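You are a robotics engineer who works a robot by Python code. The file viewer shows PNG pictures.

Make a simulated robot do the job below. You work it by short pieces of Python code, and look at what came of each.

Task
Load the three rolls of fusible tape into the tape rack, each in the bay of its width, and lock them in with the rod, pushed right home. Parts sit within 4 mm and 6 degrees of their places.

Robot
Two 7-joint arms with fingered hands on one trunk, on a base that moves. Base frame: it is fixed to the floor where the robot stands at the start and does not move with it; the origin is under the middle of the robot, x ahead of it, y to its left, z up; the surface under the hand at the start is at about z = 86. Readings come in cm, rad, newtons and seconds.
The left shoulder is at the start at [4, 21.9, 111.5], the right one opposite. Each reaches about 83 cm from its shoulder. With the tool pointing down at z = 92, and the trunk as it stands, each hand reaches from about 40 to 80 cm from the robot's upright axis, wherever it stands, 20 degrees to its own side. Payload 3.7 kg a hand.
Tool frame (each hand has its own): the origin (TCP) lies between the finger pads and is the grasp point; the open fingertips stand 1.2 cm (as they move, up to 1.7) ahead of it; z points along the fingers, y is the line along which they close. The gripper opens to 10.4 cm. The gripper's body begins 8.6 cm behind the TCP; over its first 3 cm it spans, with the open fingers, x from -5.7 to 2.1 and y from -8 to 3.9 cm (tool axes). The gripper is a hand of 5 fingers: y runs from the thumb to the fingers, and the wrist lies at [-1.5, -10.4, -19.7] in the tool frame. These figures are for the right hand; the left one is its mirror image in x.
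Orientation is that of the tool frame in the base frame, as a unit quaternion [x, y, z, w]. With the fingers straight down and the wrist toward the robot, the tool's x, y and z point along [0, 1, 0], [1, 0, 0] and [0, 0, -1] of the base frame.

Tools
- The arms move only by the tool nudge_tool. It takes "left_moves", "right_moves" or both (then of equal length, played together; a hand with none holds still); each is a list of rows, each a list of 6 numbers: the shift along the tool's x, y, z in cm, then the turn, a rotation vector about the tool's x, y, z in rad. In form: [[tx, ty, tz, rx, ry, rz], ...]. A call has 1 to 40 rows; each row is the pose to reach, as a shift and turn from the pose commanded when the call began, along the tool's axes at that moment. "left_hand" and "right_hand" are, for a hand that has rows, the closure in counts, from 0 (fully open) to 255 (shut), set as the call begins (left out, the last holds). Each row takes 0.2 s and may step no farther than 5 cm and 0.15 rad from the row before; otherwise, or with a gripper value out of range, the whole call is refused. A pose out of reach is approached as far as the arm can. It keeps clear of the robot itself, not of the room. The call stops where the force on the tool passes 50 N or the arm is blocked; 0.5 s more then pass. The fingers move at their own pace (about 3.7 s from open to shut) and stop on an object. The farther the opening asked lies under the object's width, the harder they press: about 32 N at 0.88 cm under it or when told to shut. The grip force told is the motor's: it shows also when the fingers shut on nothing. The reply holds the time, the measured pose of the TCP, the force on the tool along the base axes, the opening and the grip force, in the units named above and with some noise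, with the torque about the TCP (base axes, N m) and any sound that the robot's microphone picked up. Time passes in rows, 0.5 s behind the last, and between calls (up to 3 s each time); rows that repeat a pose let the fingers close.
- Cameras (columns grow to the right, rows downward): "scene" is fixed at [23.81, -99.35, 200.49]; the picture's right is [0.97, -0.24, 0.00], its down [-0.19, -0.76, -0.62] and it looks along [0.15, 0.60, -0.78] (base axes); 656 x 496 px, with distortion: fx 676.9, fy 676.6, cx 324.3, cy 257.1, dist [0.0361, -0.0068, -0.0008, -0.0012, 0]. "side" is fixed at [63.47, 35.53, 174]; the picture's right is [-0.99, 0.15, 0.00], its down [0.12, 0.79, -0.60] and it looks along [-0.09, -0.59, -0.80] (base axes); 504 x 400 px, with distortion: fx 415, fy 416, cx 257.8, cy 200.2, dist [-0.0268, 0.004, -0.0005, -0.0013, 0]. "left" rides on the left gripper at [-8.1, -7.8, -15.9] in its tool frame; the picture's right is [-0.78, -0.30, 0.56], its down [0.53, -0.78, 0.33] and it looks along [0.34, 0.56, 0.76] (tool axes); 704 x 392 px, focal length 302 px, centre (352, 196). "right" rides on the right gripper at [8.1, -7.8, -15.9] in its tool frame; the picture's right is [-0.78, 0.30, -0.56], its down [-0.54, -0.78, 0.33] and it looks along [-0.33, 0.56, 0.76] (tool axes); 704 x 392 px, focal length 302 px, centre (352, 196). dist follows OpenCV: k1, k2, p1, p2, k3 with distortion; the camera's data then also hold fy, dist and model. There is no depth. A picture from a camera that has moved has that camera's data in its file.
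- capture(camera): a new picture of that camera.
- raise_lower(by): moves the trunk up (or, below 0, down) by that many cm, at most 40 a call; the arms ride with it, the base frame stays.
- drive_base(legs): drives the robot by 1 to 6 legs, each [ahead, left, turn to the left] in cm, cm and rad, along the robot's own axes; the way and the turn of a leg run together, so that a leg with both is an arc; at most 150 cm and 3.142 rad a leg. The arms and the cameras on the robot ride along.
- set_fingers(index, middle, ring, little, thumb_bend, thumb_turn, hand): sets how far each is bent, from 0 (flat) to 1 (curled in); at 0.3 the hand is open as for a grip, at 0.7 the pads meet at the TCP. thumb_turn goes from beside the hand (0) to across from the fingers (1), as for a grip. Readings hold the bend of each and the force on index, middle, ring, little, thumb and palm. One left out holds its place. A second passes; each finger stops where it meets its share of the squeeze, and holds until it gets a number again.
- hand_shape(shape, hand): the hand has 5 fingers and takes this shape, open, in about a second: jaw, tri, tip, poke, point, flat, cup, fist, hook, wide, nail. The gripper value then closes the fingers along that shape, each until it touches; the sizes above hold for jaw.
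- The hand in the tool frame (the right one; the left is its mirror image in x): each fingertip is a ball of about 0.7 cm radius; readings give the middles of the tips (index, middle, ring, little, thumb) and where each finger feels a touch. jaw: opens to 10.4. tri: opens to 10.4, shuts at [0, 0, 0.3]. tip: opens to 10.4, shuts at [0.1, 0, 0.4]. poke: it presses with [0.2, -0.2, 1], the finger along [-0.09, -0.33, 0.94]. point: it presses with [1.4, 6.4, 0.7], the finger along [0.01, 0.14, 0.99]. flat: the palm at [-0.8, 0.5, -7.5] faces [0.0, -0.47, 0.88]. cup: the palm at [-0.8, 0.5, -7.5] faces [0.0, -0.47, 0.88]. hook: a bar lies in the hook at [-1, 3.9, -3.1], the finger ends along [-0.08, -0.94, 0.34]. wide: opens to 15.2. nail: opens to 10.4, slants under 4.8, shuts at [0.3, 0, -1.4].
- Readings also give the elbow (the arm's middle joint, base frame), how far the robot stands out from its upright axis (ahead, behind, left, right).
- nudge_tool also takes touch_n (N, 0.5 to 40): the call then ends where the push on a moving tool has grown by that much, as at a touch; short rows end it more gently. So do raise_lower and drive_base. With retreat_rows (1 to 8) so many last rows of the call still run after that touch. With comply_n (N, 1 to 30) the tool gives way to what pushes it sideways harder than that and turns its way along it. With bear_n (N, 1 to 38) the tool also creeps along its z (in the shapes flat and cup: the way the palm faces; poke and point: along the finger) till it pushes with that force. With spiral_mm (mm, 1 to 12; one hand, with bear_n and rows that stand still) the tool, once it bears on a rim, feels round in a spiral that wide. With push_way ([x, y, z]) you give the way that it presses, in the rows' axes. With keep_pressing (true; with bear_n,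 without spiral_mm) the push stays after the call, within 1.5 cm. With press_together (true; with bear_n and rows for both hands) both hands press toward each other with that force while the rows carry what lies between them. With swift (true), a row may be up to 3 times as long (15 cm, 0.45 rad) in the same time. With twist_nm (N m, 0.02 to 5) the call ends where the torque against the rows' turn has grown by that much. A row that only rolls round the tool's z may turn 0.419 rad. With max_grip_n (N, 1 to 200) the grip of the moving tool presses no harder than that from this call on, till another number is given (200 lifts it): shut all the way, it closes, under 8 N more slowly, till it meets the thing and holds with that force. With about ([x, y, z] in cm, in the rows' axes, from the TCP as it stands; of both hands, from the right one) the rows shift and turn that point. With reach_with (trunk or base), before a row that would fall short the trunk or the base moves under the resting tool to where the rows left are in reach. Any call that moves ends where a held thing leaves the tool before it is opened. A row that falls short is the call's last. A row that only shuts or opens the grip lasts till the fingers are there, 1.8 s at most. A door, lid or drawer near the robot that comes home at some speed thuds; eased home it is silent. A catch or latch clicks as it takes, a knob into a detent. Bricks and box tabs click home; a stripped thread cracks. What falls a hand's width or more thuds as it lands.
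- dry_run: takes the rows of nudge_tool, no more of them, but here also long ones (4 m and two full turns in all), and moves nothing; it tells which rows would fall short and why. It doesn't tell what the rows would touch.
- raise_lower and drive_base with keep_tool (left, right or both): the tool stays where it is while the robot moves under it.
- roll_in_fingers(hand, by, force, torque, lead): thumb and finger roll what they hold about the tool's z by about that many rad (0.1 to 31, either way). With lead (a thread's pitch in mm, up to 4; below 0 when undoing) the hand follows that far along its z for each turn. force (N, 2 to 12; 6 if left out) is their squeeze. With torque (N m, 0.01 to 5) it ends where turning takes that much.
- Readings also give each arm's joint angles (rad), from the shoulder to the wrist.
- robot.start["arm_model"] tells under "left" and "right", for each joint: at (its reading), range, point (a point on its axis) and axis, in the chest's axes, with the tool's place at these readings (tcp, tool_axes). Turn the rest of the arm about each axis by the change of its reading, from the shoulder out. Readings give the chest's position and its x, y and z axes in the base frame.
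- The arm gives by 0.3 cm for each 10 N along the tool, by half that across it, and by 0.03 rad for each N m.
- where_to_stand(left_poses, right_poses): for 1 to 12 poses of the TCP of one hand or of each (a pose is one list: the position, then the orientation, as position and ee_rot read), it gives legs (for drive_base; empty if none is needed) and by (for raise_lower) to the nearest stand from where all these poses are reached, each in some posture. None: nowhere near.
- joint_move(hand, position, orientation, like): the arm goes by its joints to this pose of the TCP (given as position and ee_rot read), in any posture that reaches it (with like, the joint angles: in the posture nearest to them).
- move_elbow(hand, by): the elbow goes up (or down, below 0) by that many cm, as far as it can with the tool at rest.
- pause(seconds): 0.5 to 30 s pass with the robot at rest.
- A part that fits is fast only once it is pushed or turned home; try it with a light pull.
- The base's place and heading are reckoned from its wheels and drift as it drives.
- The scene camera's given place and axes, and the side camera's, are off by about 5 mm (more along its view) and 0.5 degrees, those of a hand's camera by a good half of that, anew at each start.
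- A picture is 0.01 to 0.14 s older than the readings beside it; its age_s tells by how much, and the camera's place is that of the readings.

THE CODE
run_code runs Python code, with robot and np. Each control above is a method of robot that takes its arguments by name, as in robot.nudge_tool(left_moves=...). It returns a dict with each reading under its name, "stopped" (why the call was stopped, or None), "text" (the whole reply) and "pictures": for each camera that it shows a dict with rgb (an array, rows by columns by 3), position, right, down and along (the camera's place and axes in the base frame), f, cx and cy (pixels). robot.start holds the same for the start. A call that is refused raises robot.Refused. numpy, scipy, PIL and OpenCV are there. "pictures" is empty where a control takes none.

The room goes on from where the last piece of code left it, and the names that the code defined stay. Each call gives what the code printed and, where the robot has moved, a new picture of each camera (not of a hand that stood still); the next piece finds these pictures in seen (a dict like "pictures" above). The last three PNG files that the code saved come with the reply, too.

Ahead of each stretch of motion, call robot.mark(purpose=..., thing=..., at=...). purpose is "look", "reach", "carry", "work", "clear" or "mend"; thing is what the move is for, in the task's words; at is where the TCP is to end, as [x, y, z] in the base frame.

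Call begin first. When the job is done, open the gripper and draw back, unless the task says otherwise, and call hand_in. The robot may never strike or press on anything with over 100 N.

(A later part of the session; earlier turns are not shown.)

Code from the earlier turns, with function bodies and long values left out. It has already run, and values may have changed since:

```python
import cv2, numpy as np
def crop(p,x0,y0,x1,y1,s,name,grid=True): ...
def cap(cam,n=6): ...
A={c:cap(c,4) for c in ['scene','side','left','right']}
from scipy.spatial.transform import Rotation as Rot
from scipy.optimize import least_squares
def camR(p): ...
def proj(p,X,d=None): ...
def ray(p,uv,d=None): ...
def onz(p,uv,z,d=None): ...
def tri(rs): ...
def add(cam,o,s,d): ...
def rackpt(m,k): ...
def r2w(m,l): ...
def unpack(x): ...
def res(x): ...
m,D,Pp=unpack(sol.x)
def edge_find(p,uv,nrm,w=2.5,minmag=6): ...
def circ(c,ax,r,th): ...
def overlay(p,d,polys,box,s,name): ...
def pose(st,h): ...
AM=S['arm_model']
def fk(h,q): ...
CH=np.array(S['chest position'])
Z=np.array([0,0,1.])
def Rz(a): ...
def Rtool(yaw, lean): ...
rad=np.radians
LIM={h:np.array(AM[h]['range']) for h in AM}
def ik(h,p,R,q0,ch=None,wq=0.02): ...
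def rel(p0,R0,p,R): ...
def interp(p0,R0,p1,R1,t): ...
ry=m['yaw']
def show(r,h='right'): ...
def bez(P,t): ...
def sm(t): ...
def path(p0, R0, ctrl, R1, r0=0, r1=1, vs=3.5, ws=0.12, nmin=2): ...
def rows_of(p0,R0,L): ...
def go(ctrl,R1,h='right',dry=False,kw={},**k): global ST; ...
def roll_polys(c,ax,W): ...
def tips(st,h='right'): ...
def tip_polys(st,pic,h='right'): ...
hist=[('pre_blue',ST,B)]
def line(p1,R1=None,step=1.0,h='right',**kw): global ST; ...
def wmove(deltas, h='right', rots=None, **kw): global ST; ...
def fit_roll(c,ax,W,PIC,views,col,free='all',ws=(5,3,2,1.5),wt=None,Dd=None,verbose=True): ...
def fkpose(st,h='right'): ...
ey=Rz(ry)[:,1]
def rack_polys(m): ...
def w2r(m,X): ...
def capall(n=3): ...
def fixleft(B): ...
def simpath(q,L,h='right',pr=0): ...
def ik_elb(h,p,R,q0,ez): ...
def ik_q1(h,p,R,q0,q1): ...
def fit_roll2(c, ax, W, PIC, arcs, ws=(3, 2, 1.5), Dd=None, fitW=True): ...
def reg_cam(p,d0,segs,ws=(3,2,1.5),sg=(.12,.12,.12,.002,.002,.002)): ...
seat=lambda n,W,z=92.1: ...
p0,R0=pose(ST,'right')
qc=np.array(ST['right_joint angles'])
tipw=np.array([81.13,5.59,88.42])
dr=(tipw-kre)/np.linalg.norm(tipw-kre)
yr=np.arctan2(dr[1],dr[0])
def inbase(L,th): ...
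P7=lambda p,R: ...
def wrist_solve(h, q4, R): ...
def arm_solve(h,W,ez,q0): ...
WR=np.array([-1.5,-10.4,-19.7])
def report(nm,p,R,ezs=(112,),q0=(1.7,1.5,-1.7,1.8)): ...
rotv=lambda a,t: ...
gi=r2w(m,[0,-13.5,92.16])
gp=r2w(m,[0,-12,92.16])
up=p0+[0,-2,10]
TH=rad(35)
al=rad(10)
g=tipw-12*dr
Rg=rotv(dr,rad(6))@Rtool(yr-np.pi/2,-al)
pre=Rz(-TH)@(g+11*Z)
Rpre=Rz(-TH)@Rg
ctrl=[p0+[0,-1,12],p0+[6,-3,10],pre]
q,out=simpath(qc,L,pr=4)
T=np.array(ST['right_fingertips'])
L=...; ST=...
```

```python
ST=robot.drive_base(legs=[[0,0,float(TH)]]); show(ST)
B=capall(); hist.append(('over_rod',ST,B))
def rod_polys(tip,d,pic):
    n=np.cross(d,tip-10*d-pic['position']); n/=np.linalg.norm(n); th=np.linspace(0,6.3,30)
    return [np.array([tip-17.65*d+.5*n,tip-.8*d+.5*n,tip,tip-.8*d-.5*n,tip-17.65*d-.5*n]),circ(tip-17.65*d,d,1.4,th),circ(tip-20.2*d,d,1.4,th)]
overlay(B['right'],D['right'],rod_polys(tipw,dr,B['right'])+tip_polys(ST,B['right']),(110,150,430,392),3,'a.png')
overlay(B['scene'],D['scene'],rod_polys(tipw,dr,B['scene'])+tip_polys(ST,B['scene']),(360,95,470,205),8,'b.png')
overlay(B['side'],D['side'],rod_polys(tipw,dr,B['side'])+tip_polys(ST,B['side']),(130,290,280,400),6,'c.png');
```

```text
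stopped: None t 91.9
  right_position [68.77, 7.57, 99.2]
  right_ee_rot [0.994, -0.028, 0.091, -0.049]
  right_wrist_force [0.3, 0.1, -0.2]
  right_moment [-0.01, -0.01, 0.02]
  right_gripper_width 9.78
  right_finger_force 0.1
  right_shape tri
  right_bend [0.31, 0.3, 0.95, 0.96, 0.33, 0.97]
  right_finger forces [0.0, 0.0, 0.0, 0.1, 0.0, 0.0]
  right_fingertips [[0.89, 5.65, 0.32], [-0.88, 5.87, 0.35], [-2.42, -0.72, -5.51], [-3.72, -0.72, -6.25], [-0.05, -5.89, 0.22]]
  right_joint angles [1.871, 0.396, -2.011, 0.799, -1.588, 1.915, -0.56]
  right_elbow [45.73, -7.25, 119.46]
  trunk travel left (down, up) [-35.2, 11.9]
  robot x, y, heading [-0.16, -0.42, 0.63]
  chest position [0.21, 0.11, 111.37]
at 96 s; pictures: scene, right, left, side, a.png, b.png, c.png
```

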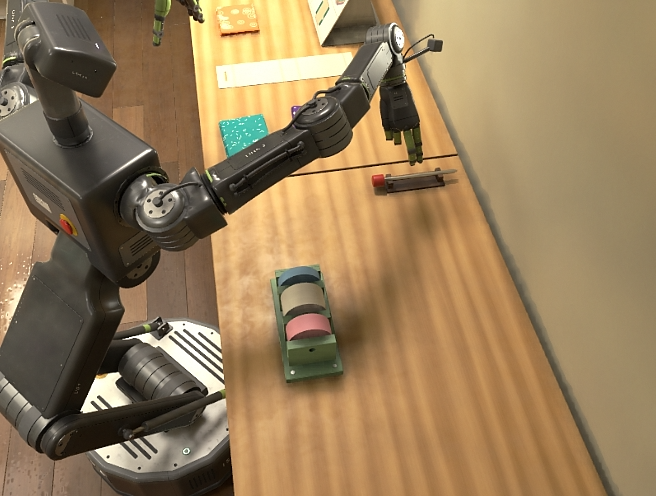

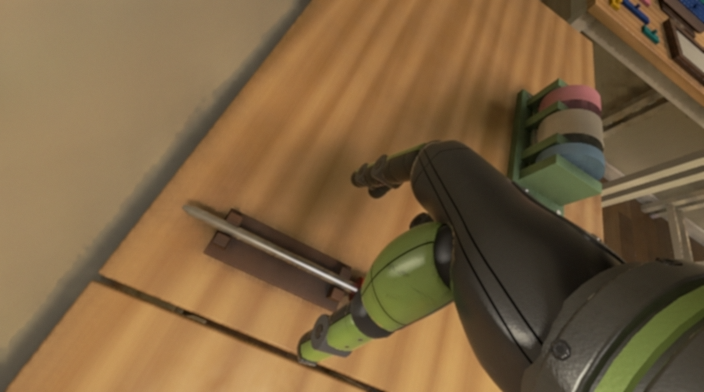

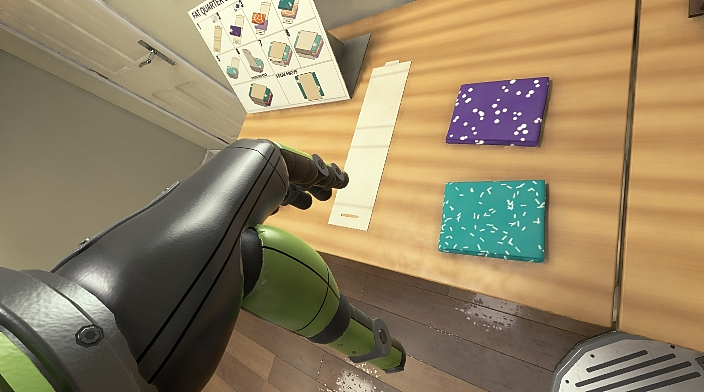

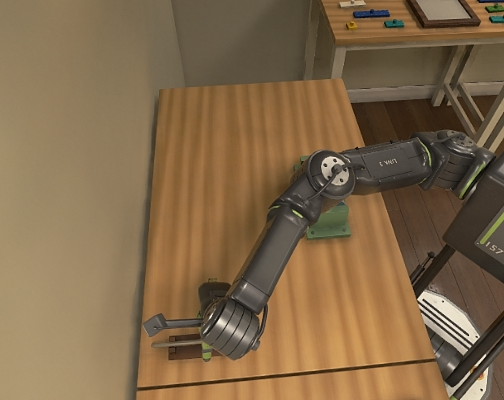

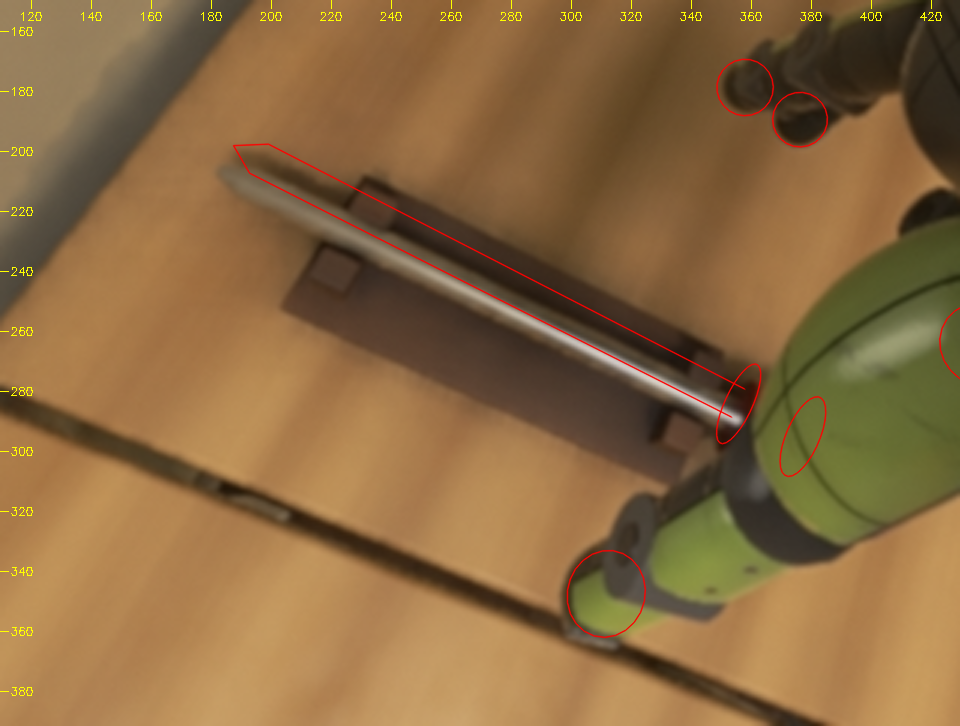

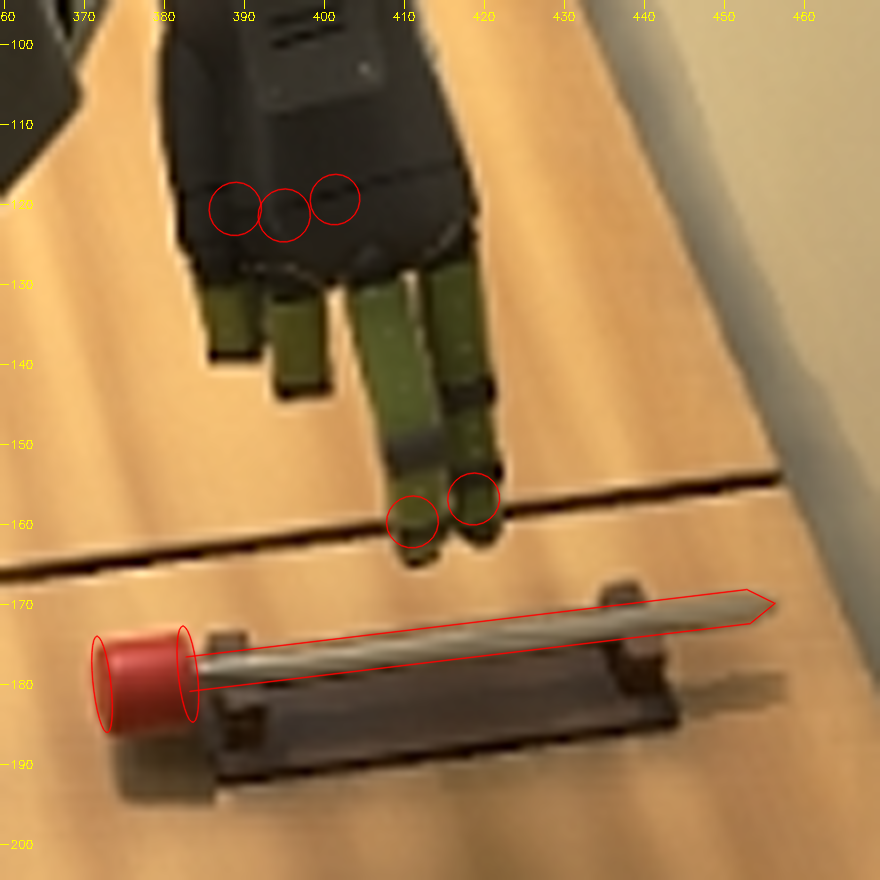

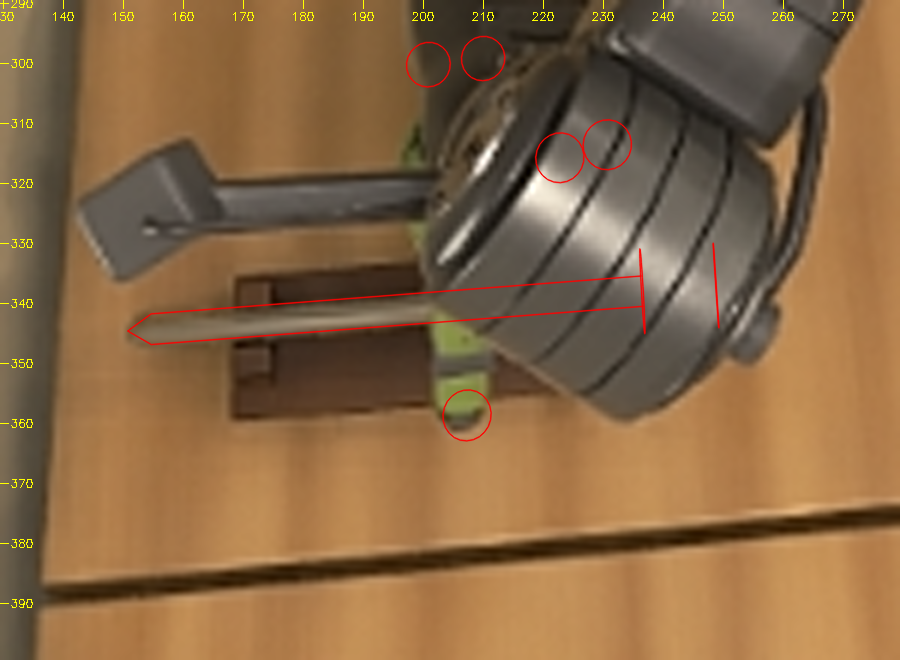

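```python
pic=B['right']
pa=onz(pic,(110+217/3,150+172/3),88.42,D['right']); pb=onz(pic,(110+735/3,150+420/3),88.4,D['right']); pm=onz(pic,(110+450/3,150+283/3),88.4,D['right'])
d2=(pa-pb)/np.linalg.norm(pa-pb); print(pa,pb,pm,d2,dr,np.cross(pm-pa,d2))
d2=Rz(0.008)@dr if abs(d2[1]-dr[1])>0.03 else (d2+Rz(0.008)@dr)/2
tip2=pa.copy(); g=pb+(np.linalg.norm(pa-pb)-12)*(pa-pb)/np.linalg.norm(pa-pb); yr2=np.arctan2(d2[1],d2[0]); print(g)
Rg=rotv(d2,rad(5))@Rtool(yr2-np.pi/2,-rad(6))
L=go([g+3.2*Z],Rg,vs=0.75,kw=dict(right_hand=172,max_grip_n=18))
B=capall(); hist.append(('pre_rod',ST,B))
overlay(B['right'],D['right'],rod_polys(g+12*d2,d2,B['right'])+tip_polys(ST,B['right']),(110,130,430,372),3,'a.png')
overlay(B['scene'],D['scene'],rod_polys(tipw,dr,B['scene'])+tip_polys(ST,B['scene']),(360,95,470,205),8,'b.png')
overlay(B['side'],D['side'],rod_polys(tipw,dr,B['side'])+tip_polys(ST,B['side']),(130,290,280,400),6,'c.png');
```

```text
[81.121  6.502 88.42 ] [63.478  7.443 88.4  ] [73.714  6.879 88.4  ] [ 0.999 -0.053  0.001] [ 0.997 -0.073  0.002] [-0.001 -0.012  0.018]
[69.138  7.141 88.406]
13 rows; every row is in reach
stopped: None t 101.3
  right_position [69.11, 7.27, 91.74]
  right_ee_rot [0.997, -0.03, 0.053, -0.041]
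  right_wrist_force [0.7, 0.3, -0.7]
  right_moment [0.0, 0.02, 0.01]
  right_gripper_width 3.45
  right_finger_force 0.1
  right_shape tri
  right_bend [0.57, 0.57, 0.95, 0.96, 0.56, 1.0]
  right_finger forces [0.0, 0.1, 0.0, 0.1, 0.1, 0.1]
  right_fingertips [[0.89, 2.45, 0.42], [-0.9, 2.37, 0.37], [-2.42, -0.72, -5.51], [-3.66, -0.84, -6.27], [-0.02, -2.41, 0.31]]
  right_joint angles [1.723, 0.367, -2.014, 0.686, -1.581, 1.845, -0.614]
  right_elbow [46.1, -5.42, 115.15]
  right joints allow a turn about the tool's z of [0.175, -2.443]
  trunk travel left (down, up) [-35.2, 11.9]
  robot x, y, heading [-0.17, -0.42, 0.63]
  chest position [0.19, 0.13, 111.37]
err [-0.028  0.129  0.134] [-0.122  0.057  0.208]
at 101 s; pictures: scene, right, side, a.png, b.png, c.png
```

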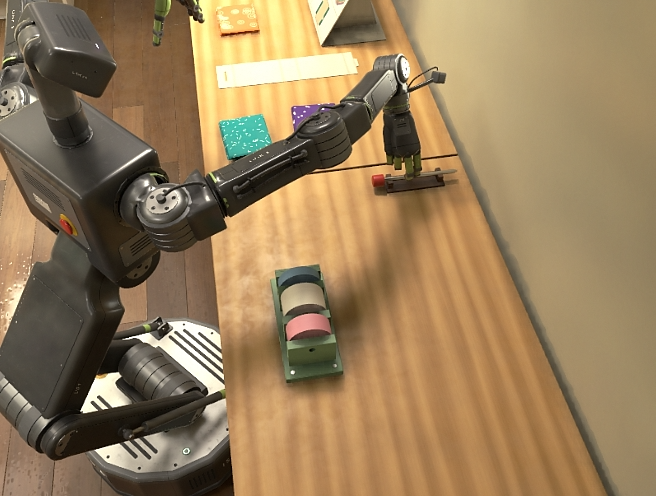

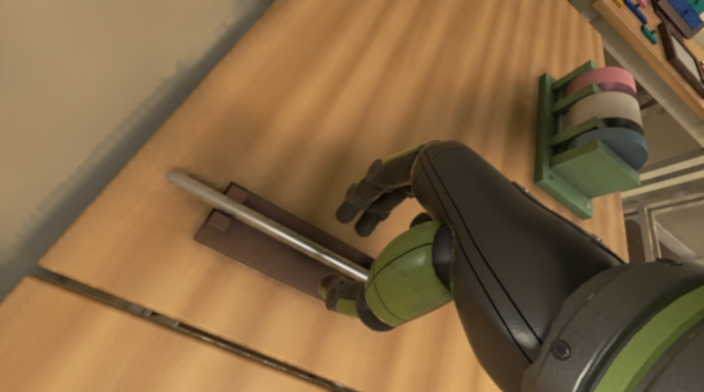

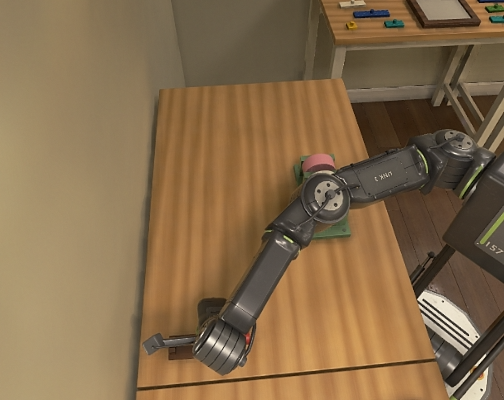

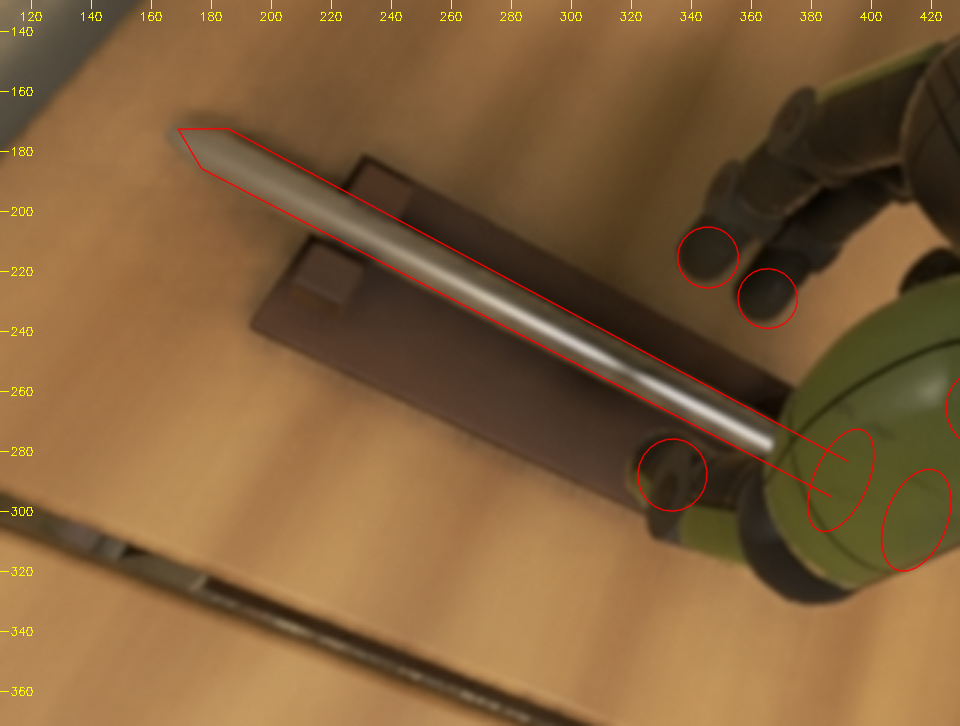

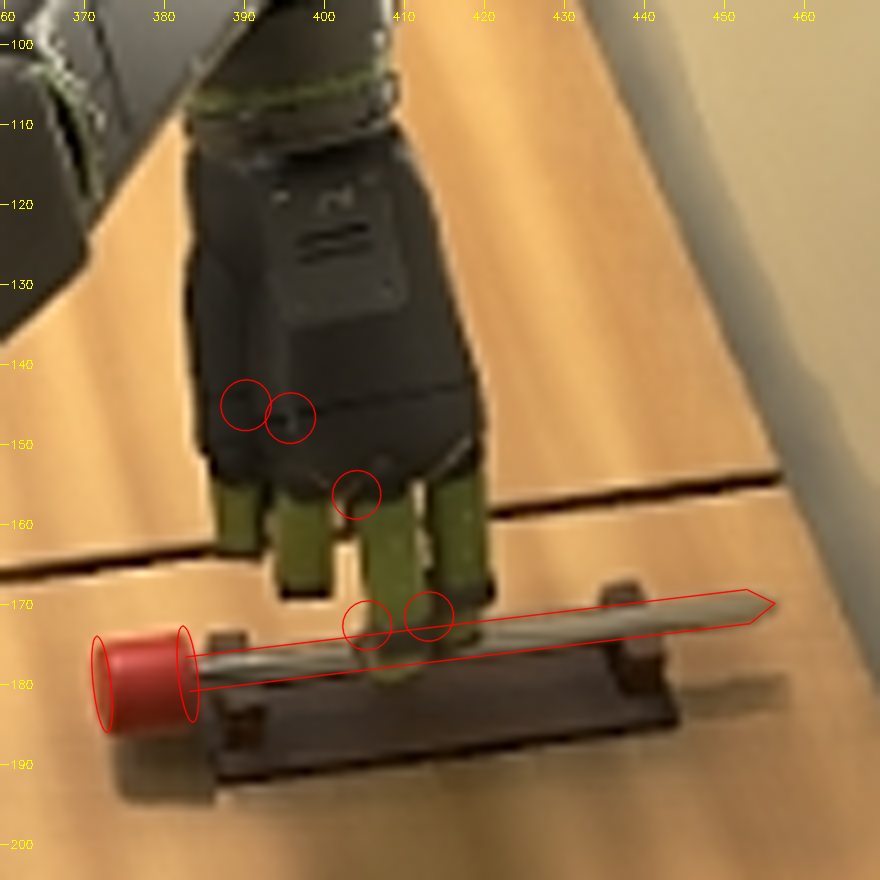

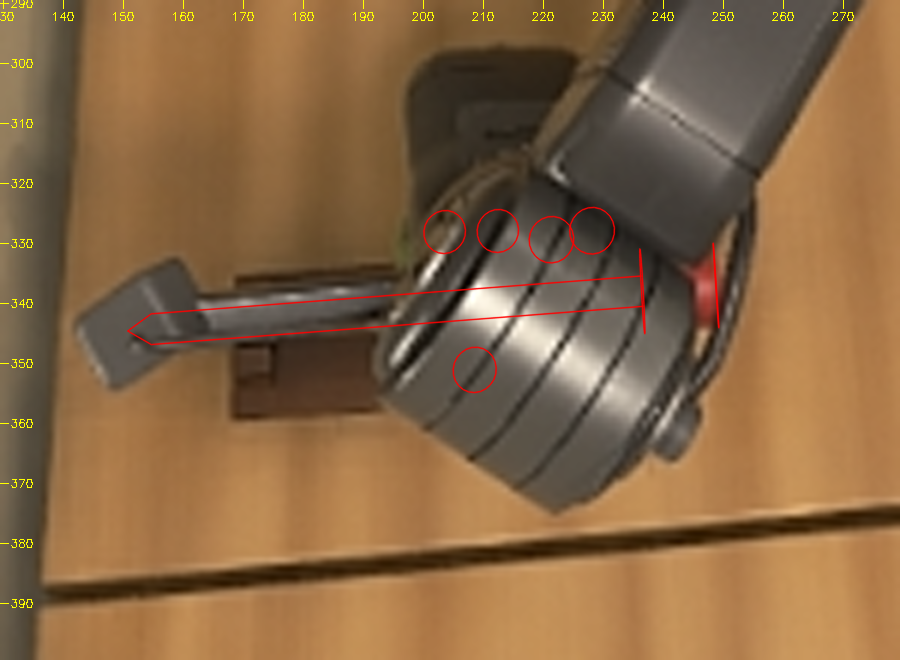

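```python
H={n:(s,b) for n,s,b in hist}
pic=H['pre_white'][1]['right']; overlay(pic,D['right'],rod_polys(tipw,dr,pic),(240,0,380,95),6,'a.png')
pic=H['blue_over'][1]['right']; overlay(pic,D['right'],rod_polys(tipw,dr,pic),(240,80,340,180),8,'b.png')
X,e=tri([ray(H['pre_white'][1]['right'],(359.5,72),D['right']),ray(A['side'],(140+80/7,230+806/7),D['side']),ray(A['scene'],(457,170.6),D['scene'])]); print(X,e)
```

```text
[81.156  5.524 88.276] [np.float64(0.1061451481899154), np.float64(0.026364143322291558), np.float64(0.10482491762868852)]
at 101 s; pictures: a.png, b.png
```

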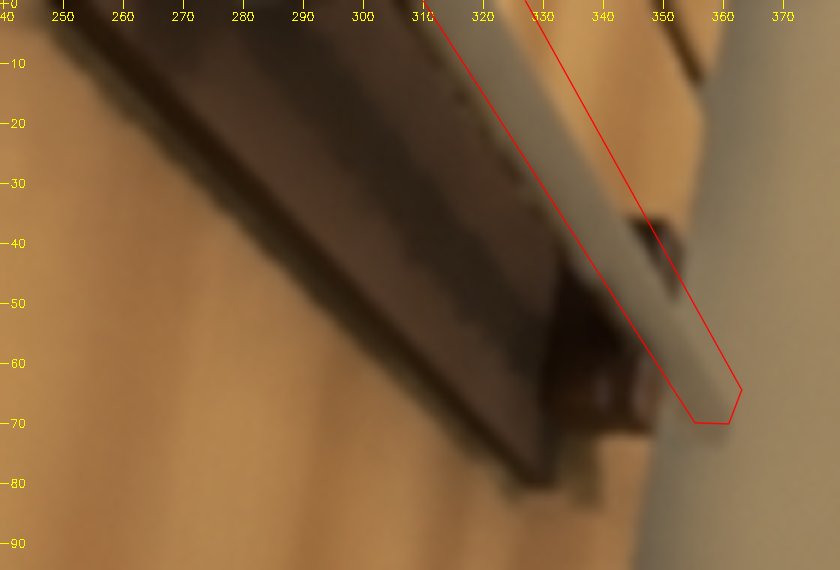

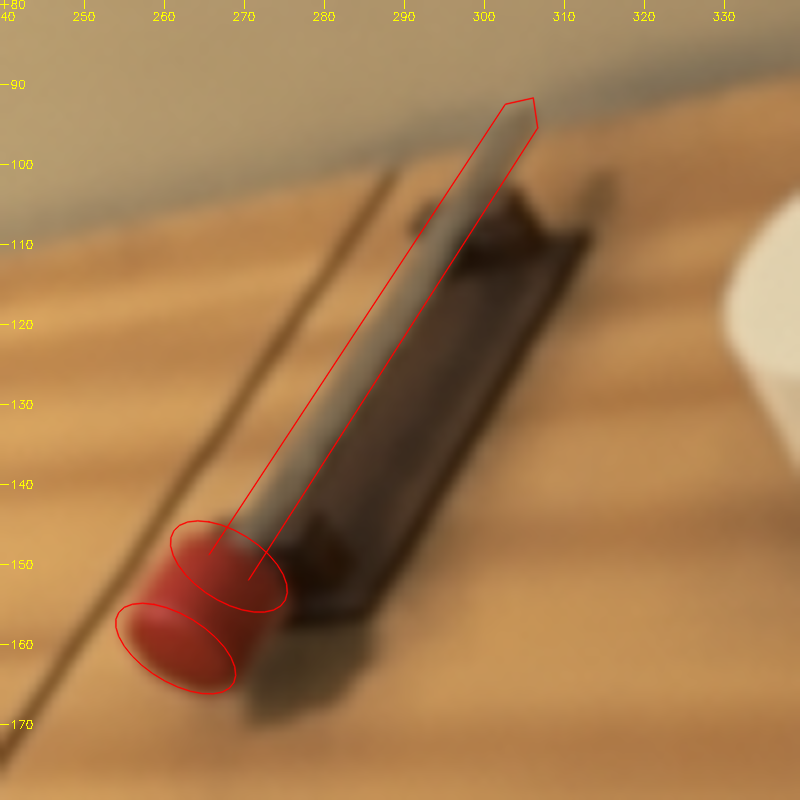

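```python
wmove([[0,-0.03,-z] for z in (.6,1.4,2.2,2.8,3.2)],touch_n=3,right_hand=195)
if ST['stopped'] is None:
    wmove([[0,0,0]]*4,right_hand=255,max_grip_n=18)
    ff=ST['right_finger forces']
    if ff[4]>5 and ff[0]>1.5 and ff[1]>1.5 and ST['right_gripper_width']>0.4:
        robot.mark(purpose='carry',thing='rod',at=[float(x) for x in r2w(m,[0,-13.5,92.3])])
        wmove([[0,0,z] for z in (0.3,0.9,1.7,2.5,3.2)])
B=capall(); hist.append(('rod_lift',ST,B))
dz=ST['right_position'][2]-88.6
overlay(B['right'],D['right'],rod_polys(g+12*d2+dz*Z,d2,B['right'])+tip_polys(ST,B['right']),(110,110,430,352),3,'a.png')
overlay(B['scene'],D['scene'],rod_polys(tipw+dz*Z,dr,B['scene']),(360,95,470,205),8,'b.png');
```

```text
stopped: None t 103.0
  right_position [69.32, 7.23, 88.39]
  right_ee_rot [0.997, -0.03, 0.053, -0.041]
  right_wrist_force [-0.6, 0.4, 0.5]
  right_moment [-0.01, 0.01, -0.02]
  right_gripper_width 2.17
  right_finger_force 0.0
  right_shape tri
  right_bend [0.6, 0.61, 0.95, 0.96, 0.62, 1.0]
  right_finger forces [0.0, 0.1, 0.0, 0.1, 0.0, 0.0]
  right_fingertips [[0.86, 1.86, 0.39], [-0.87, 1.9, 0.39], [-2.42, -0.72, -5.51], [-3.66, -0.84, -6.27], [0.02, -2.04, 0.26]]
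  right_joint angles [1.662, 0.36, -2.016, 0.667, -1.59, 1.792, -0.604]
  right_elbow [46.23, -5.11, 113.43]
  right joints allow a turn about the tool's z of [0.175, -2.443]
  trunk travel left (down, up) [-35.2, 11.9]
  robot x, y, heading [-0.16, -0.42, 0.63]
  chest position [0.2, 0.14, 111.37]
stopped: None t 105.1
  right_position [69.33, 7.24, 88.44]
  right_ee_rot [0.997, -0.03, 0.052, -0.041]
  right_wrist_force [0.2, 0.1, 0.0]
  right_mean force [-0.02, -0.01, 0.09]
  right_moment [0.02, -0.02, 0.02]
  right_gripper_width 0.01
  right_finger_force 18.6
  right_shape tri
  right_bend [0.71, 0.72, 1.0, 1.0, 0.7, 1.0]
  right_finger forces [1.1, 0.0, 0.1, 0.1, 0.0, 0.0]
  right_fingertips [[0.77, 0.27, 0.3], [-0.85, 0.35, 0.16], [-2.5, -0.79, -6.45], [-3.58, -0.78, -7.04], [0.0, -0.23, 0.03]]
  right_touch [[0.94, 0.66, -1.62], None, None, None, None]
  right_joint angles [1.662, 0.36, -2.016, 0.667, -1.59, 1.794, -0.604]
  right_elbow [46.23, -5.11, 113.43]
  right joints allow a turn about the tool's z of [0.175, -2.443]
  trunk travel left (down, up) [-35.2, 11.9]
  robot x, y, heading [-0.17, -0.42, 0.63]
  chest position [0.21, 0.15, 111.37]
at 105 s; pictures: scene, right, side, a.png, b.png
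```

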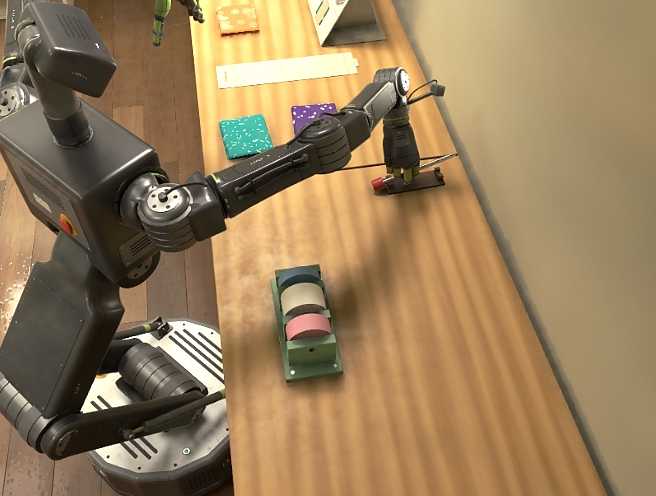

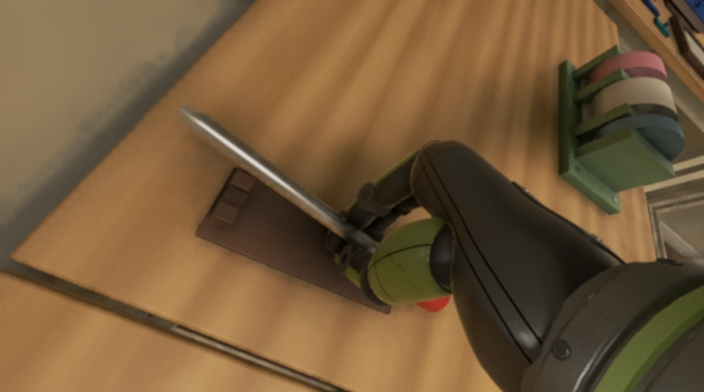

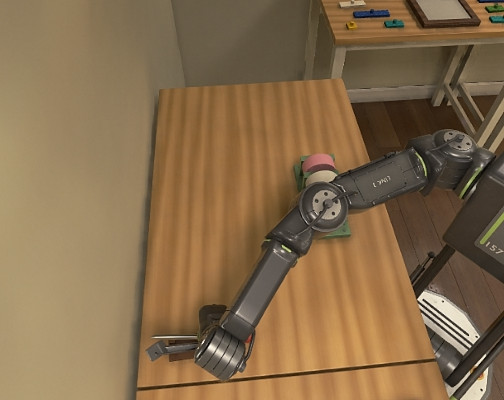

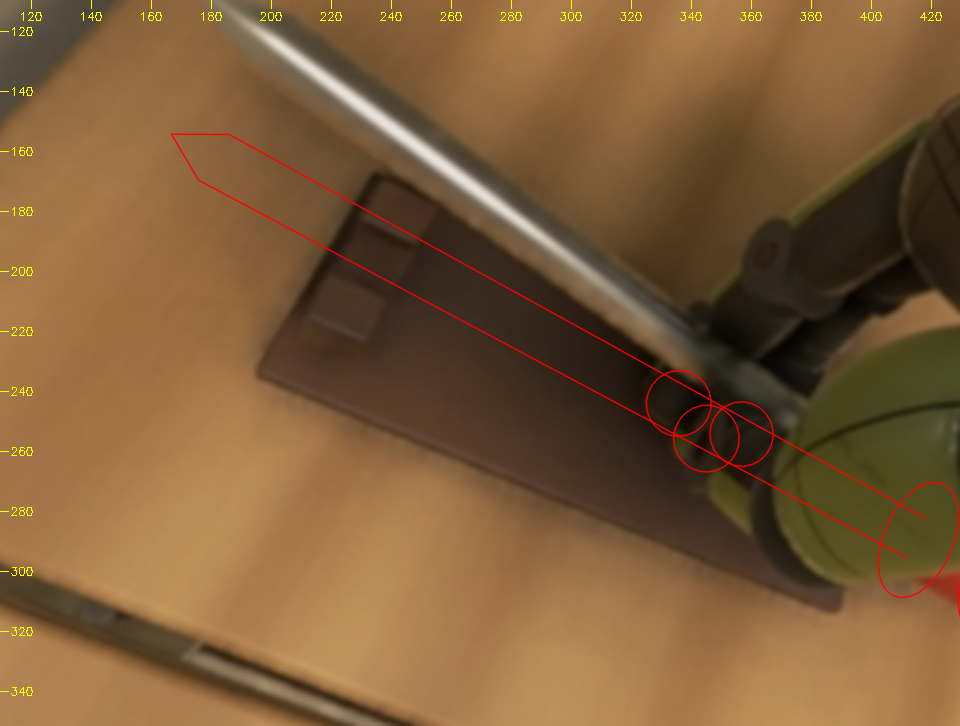

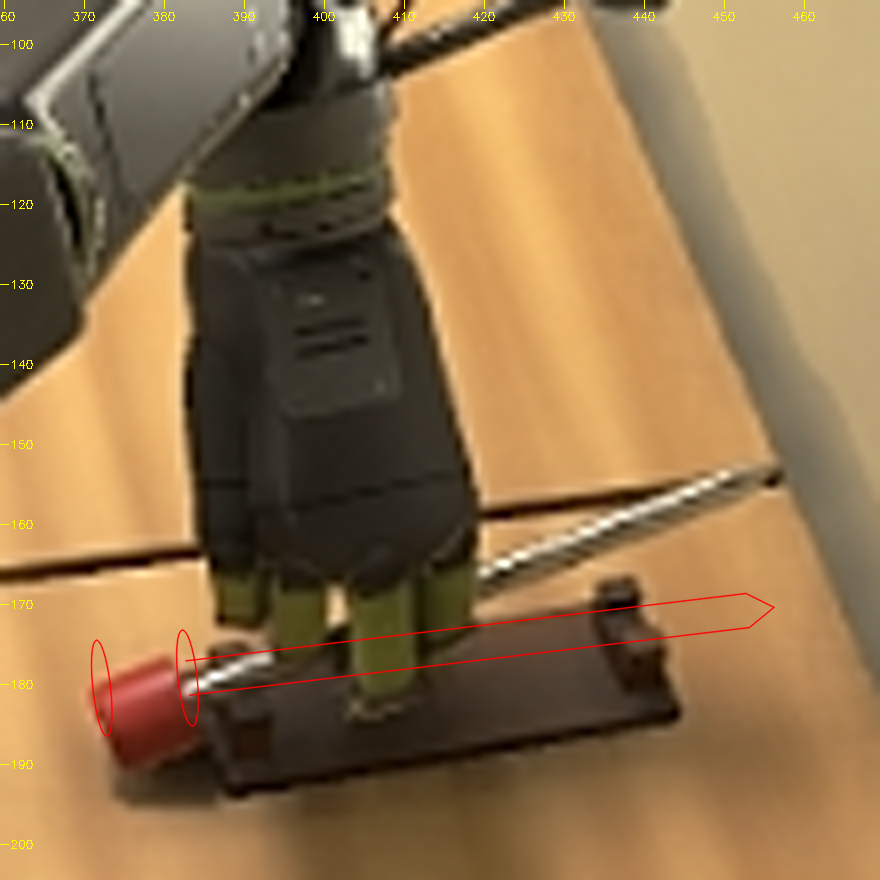

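```python
pic=B['right']
pR_,RR__=pose(ST,'right')
# world offset of the readings after the turn (readings - world)
off=np.array([0.0,0.75,0])
c,v=ray(pic,(181.5,108),D['right']); X,e=tri([(c-off,v),ray(B['scene'],(457.5,152.5),D['scene'])]); print('tip',X,e)
for nm,u in dict(postA=(397,202),postB=(348,303)).items(): print(nm,onz(pic,(110+u[0]/3,110+u[1]/3),88.6,D['right'])-off)
pic0=H['pre_rod'][1]['right']
for nm,u in dict(postA=(380,190),postB=(327,272)).items(): print('before',nm,onz(pic0,(110+u[0]/3,130+u[1]/3),88.6,D['right'])-off)
crop(pic,290,170,460,330,6,'a.png'); crop(B['side'],140,300,270,385,8,'b.png'); crop(B['left'],560,0,704,120,6,'c.png');
```

```text
tip [80.27   5.772 94.026] [np.float64(0.16055552618508803), np.float64(0.16055552618509097)]
postA [77.119  5.054 88.6  ]
postB [76.995  7.292 88.6  ]
before postA [76.971  5.039 88.6  ]
before postB [77.095  7.226 88.6  ]
at 105 s; pictures: a.png, b.png, c.png
```

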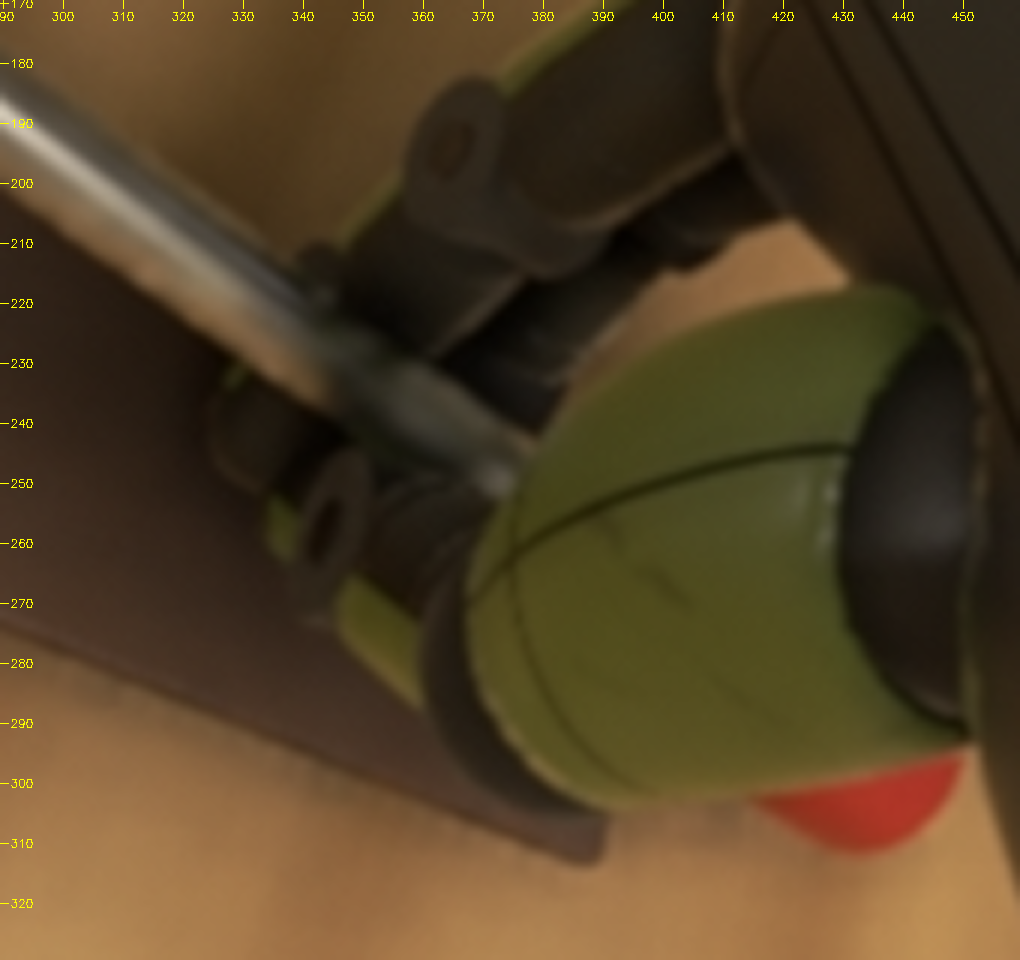

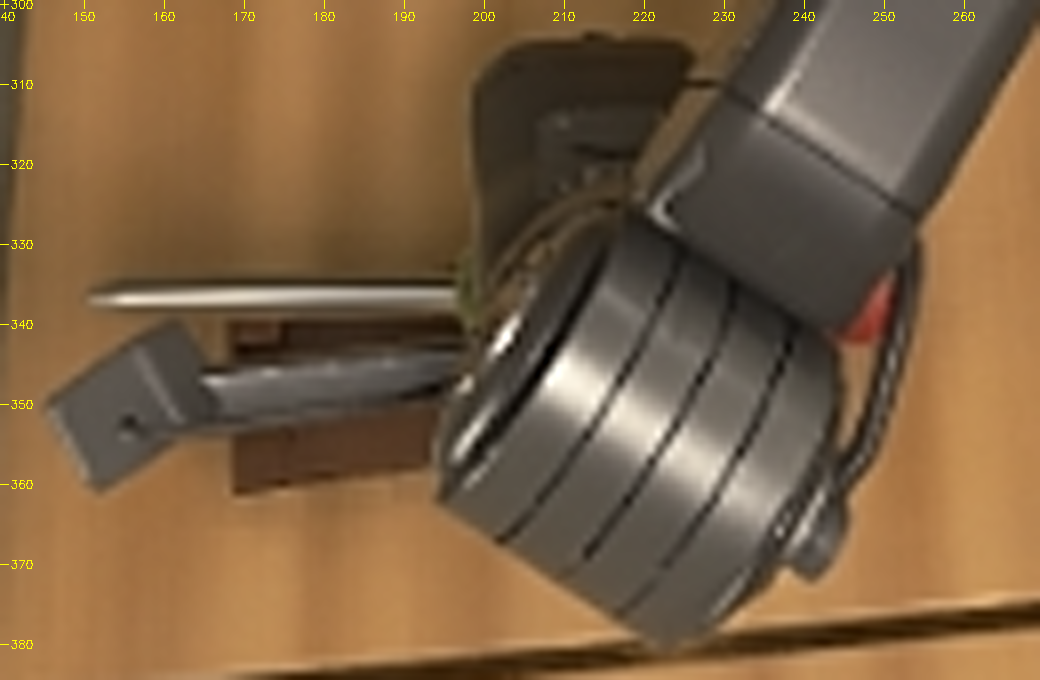

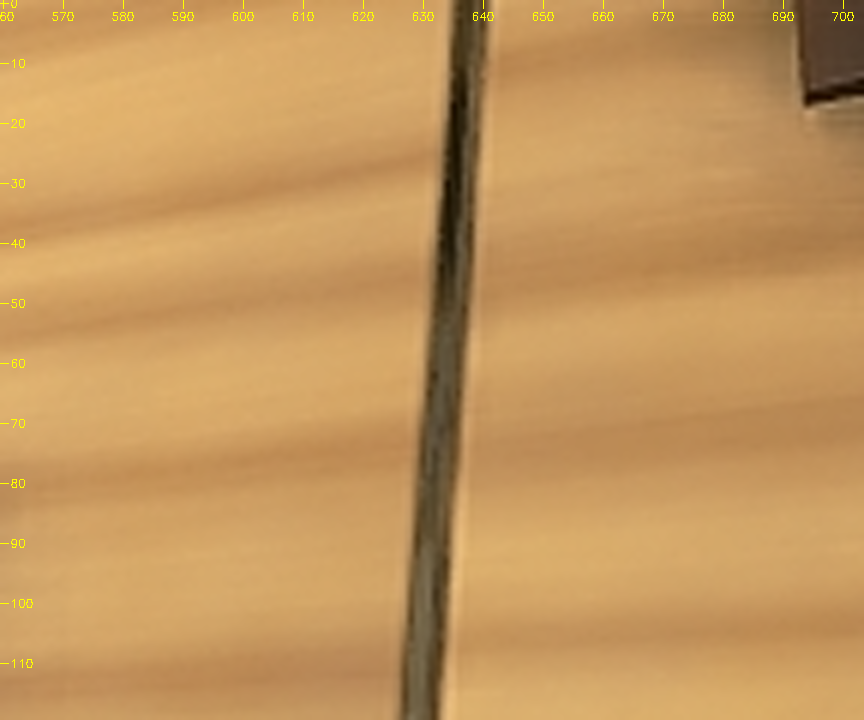

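```python
robot.mark(purpose='mend',thing='rod',at=[69.3,7.25,88.2])
ST=robot.pause(seconds=1.0); show(ST)
wmove([[0,0.03,-.15],[0,0.03,-.3],[0,0.03,-.3]],right_hand=228)
B=capall()
crop(B['right'],130,80,460,340,3,'a.png')
overlay(B['scene'],D['scene'],rod_polys(tipw,dr,B['scene']),(360,95,470,205),8,'b.png');
```

```text
stopped: None t 106.1
  right_position [69.32, 7.24, 88.43]
  right_ee_rot [0.997, -0.03, 0.052, -0.041]
  right_wrist_force [0.3, -0.2, 0.4]
  right_mean force [0.19, 0.19, -0.01]
  right_moment [-0.01, -0.03, -0.01]
  right_gripper_width 0.01
  right_finger_force 17.9
  right_shape tri
  right_bend [0.71, 0.72, 1.0, 1.0, 0.7, 1.0]
  right_finger forces [1.3, 0.1, 0.0, 0.1, 0.1, 0.1]
  right_fingertips [[0.65, 0.46, 0.37], [-1.02, 0.26, 0.14], [-2.49, -0.39, -6.53], [-3.78, -0.61, -7.01], [-0.02, -0.22, 0.04]]
  right_touch [[0.71, 0.64, -1.63], None, None, None, None]
  right_joint angles [1.662, 0.36, -2.016, 0.667, -1.59, 1.794, -0.604]
  right_elbow [46.23, -5.11, 113.43]
  trunk travel left (down, up) [-35.2, 11.9]
  robot x, y, heading [-0.16, -0.42, 0.63]
  chest position [0.21, 0.14, 111.37]
stopped: None t 107.0
  right_position [69.21, 7.14, 88.16]
  right_ee_rot [0.997, -0.03, 0.052, -0.041]
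  right_wrist_force [0.7, 0.1, -0.3]
  right_moment [0.0, 0.0, 0.01]
  right_gripper_width 0.65
  right_finger_force 0.0
  right_shape tri
  right_bend [0.68, 0.7, 1.0, 1.0, 0.68, 1.0]
  right_finger forces [0.0, 0.5, 0.0, 0.0, 0.1, 0.0]
  right_fingertips [[0.58, 0.93, 0.4], [-0.97, 0.76, 0.17], [-2.49, -0.39, -6.53], [-3.78, -0.61, -7.01], [-0.06, -0.65, 0.08]]
  right_touch [None, [-0.99, 0.59, -0.35], None, None, None]
  right_joint angles [1.656, 0.36, -2.016, 0.665, -1.592, 1.789, -0.602]
  right_elbow [46.18, -4.94, 113.37]
  right joints allow a turn about the tool's z of [0.175, -2.443]
  trunk travel left (down, up) [-35.2, 11.9]
  robot x, y, heading [-0.17, -0.42, 0.63]
  chest position [0.21, 0.15, 111.37]
at 108 s; pictures: scene, right, side, a.png, b.png
```

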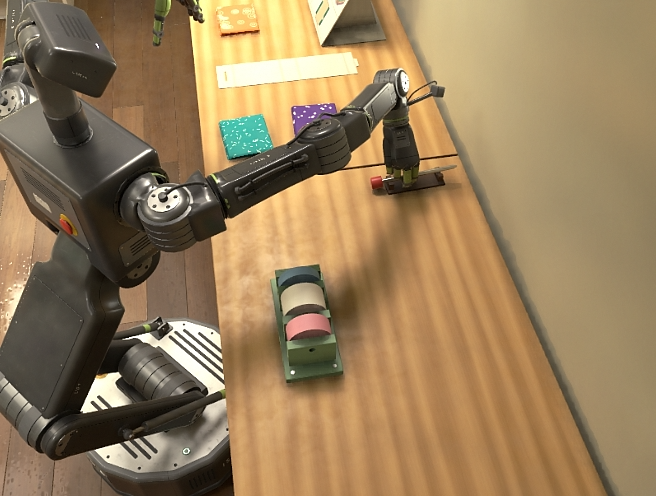

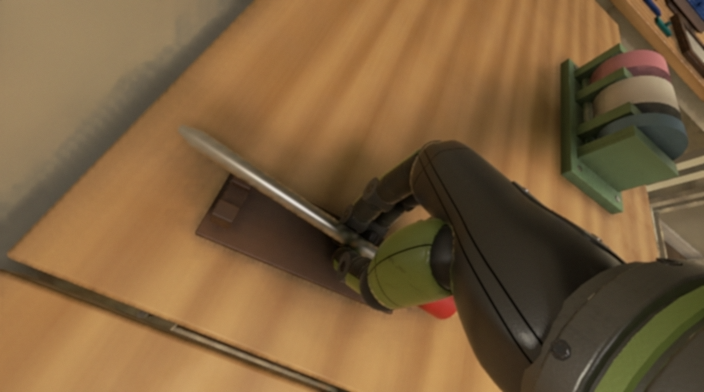

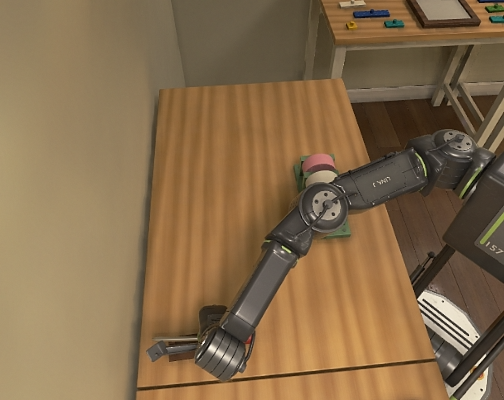

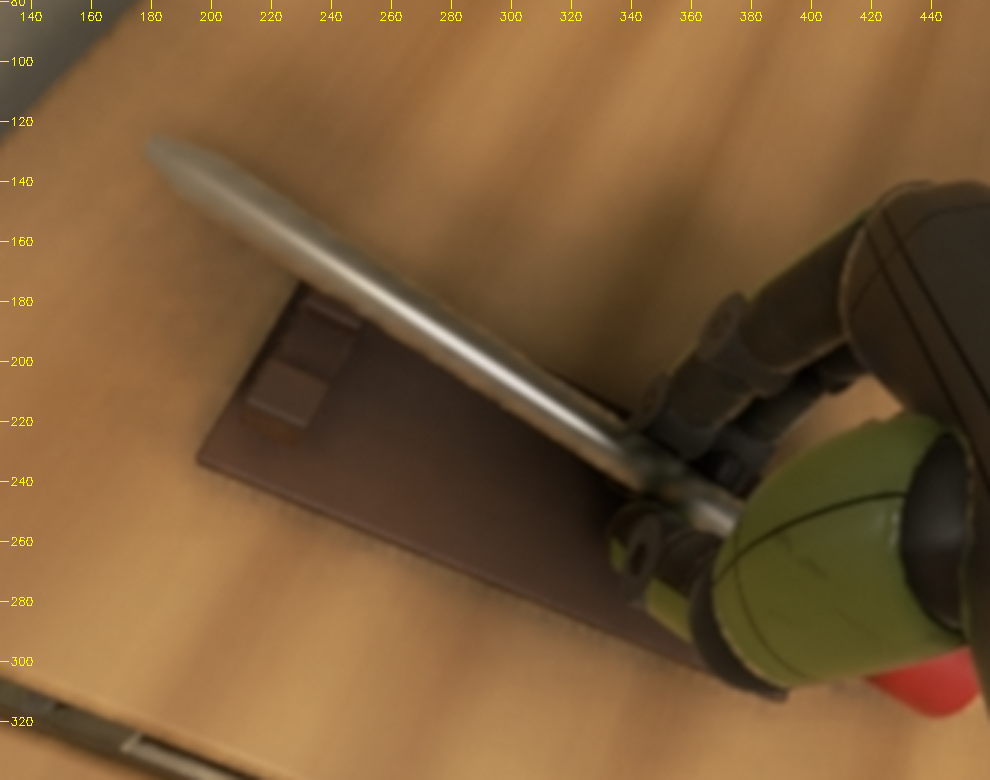

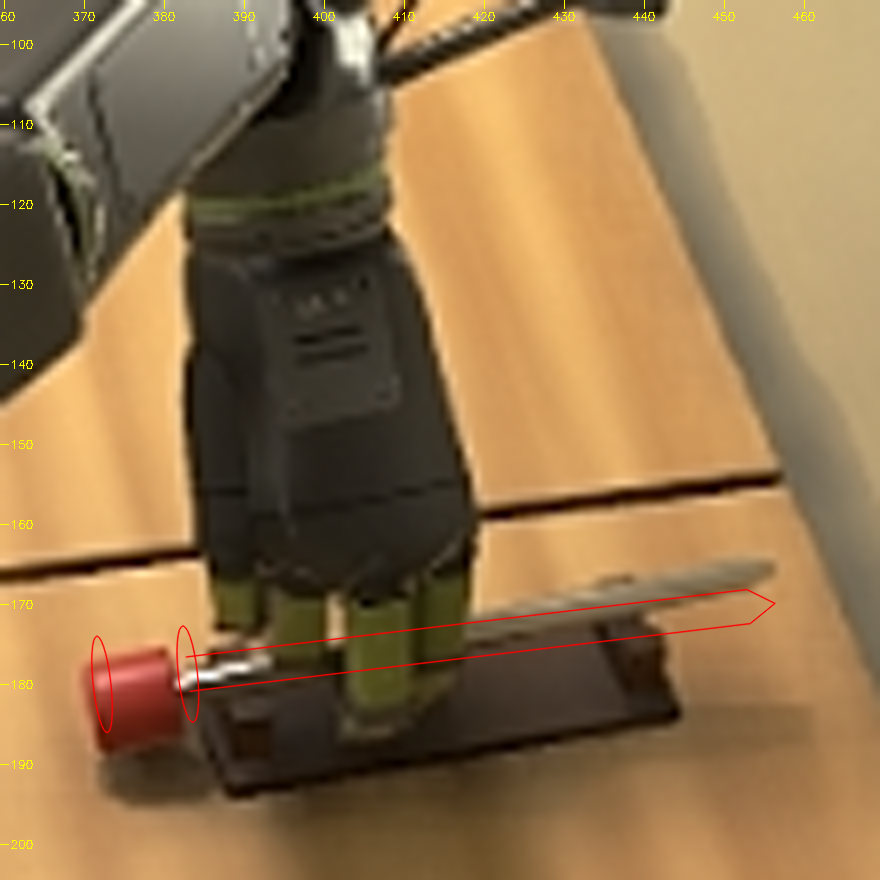

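```python
pic=B['right']
crop(B['side'],140,300,270,385,8,'b.png')
c,v=ray(pic,(130+150/3,80+145/3),D['right']); X,e=tri([(c-off,v),ray(B['scene'],(360+774/8,95+565/8),D['scene'])]); print('tip',X,e)
for nm,u in dict(slot=(310,345),postB=(288,392)).items(): print(nm,onz(pic,(130+u[0]/3,80+u[1]/3),87.8 if nm=='slot' else 88.6,D['right'])-off)
print('knob',onz(B['scene'],(360+135/8,95+700/8),87.9,D['scene']))
```

```text
tip [80.595  5.192 90.448] [np.float64(0.02555475006564842), np.float64(0.02555475006563572)]
slot [77.043  6.184 87.8  ]
postB [76.935  7.439 88.6  ]
knob [61.902  6.695 87.9  ]
at 108 s; pictures: b.png
```

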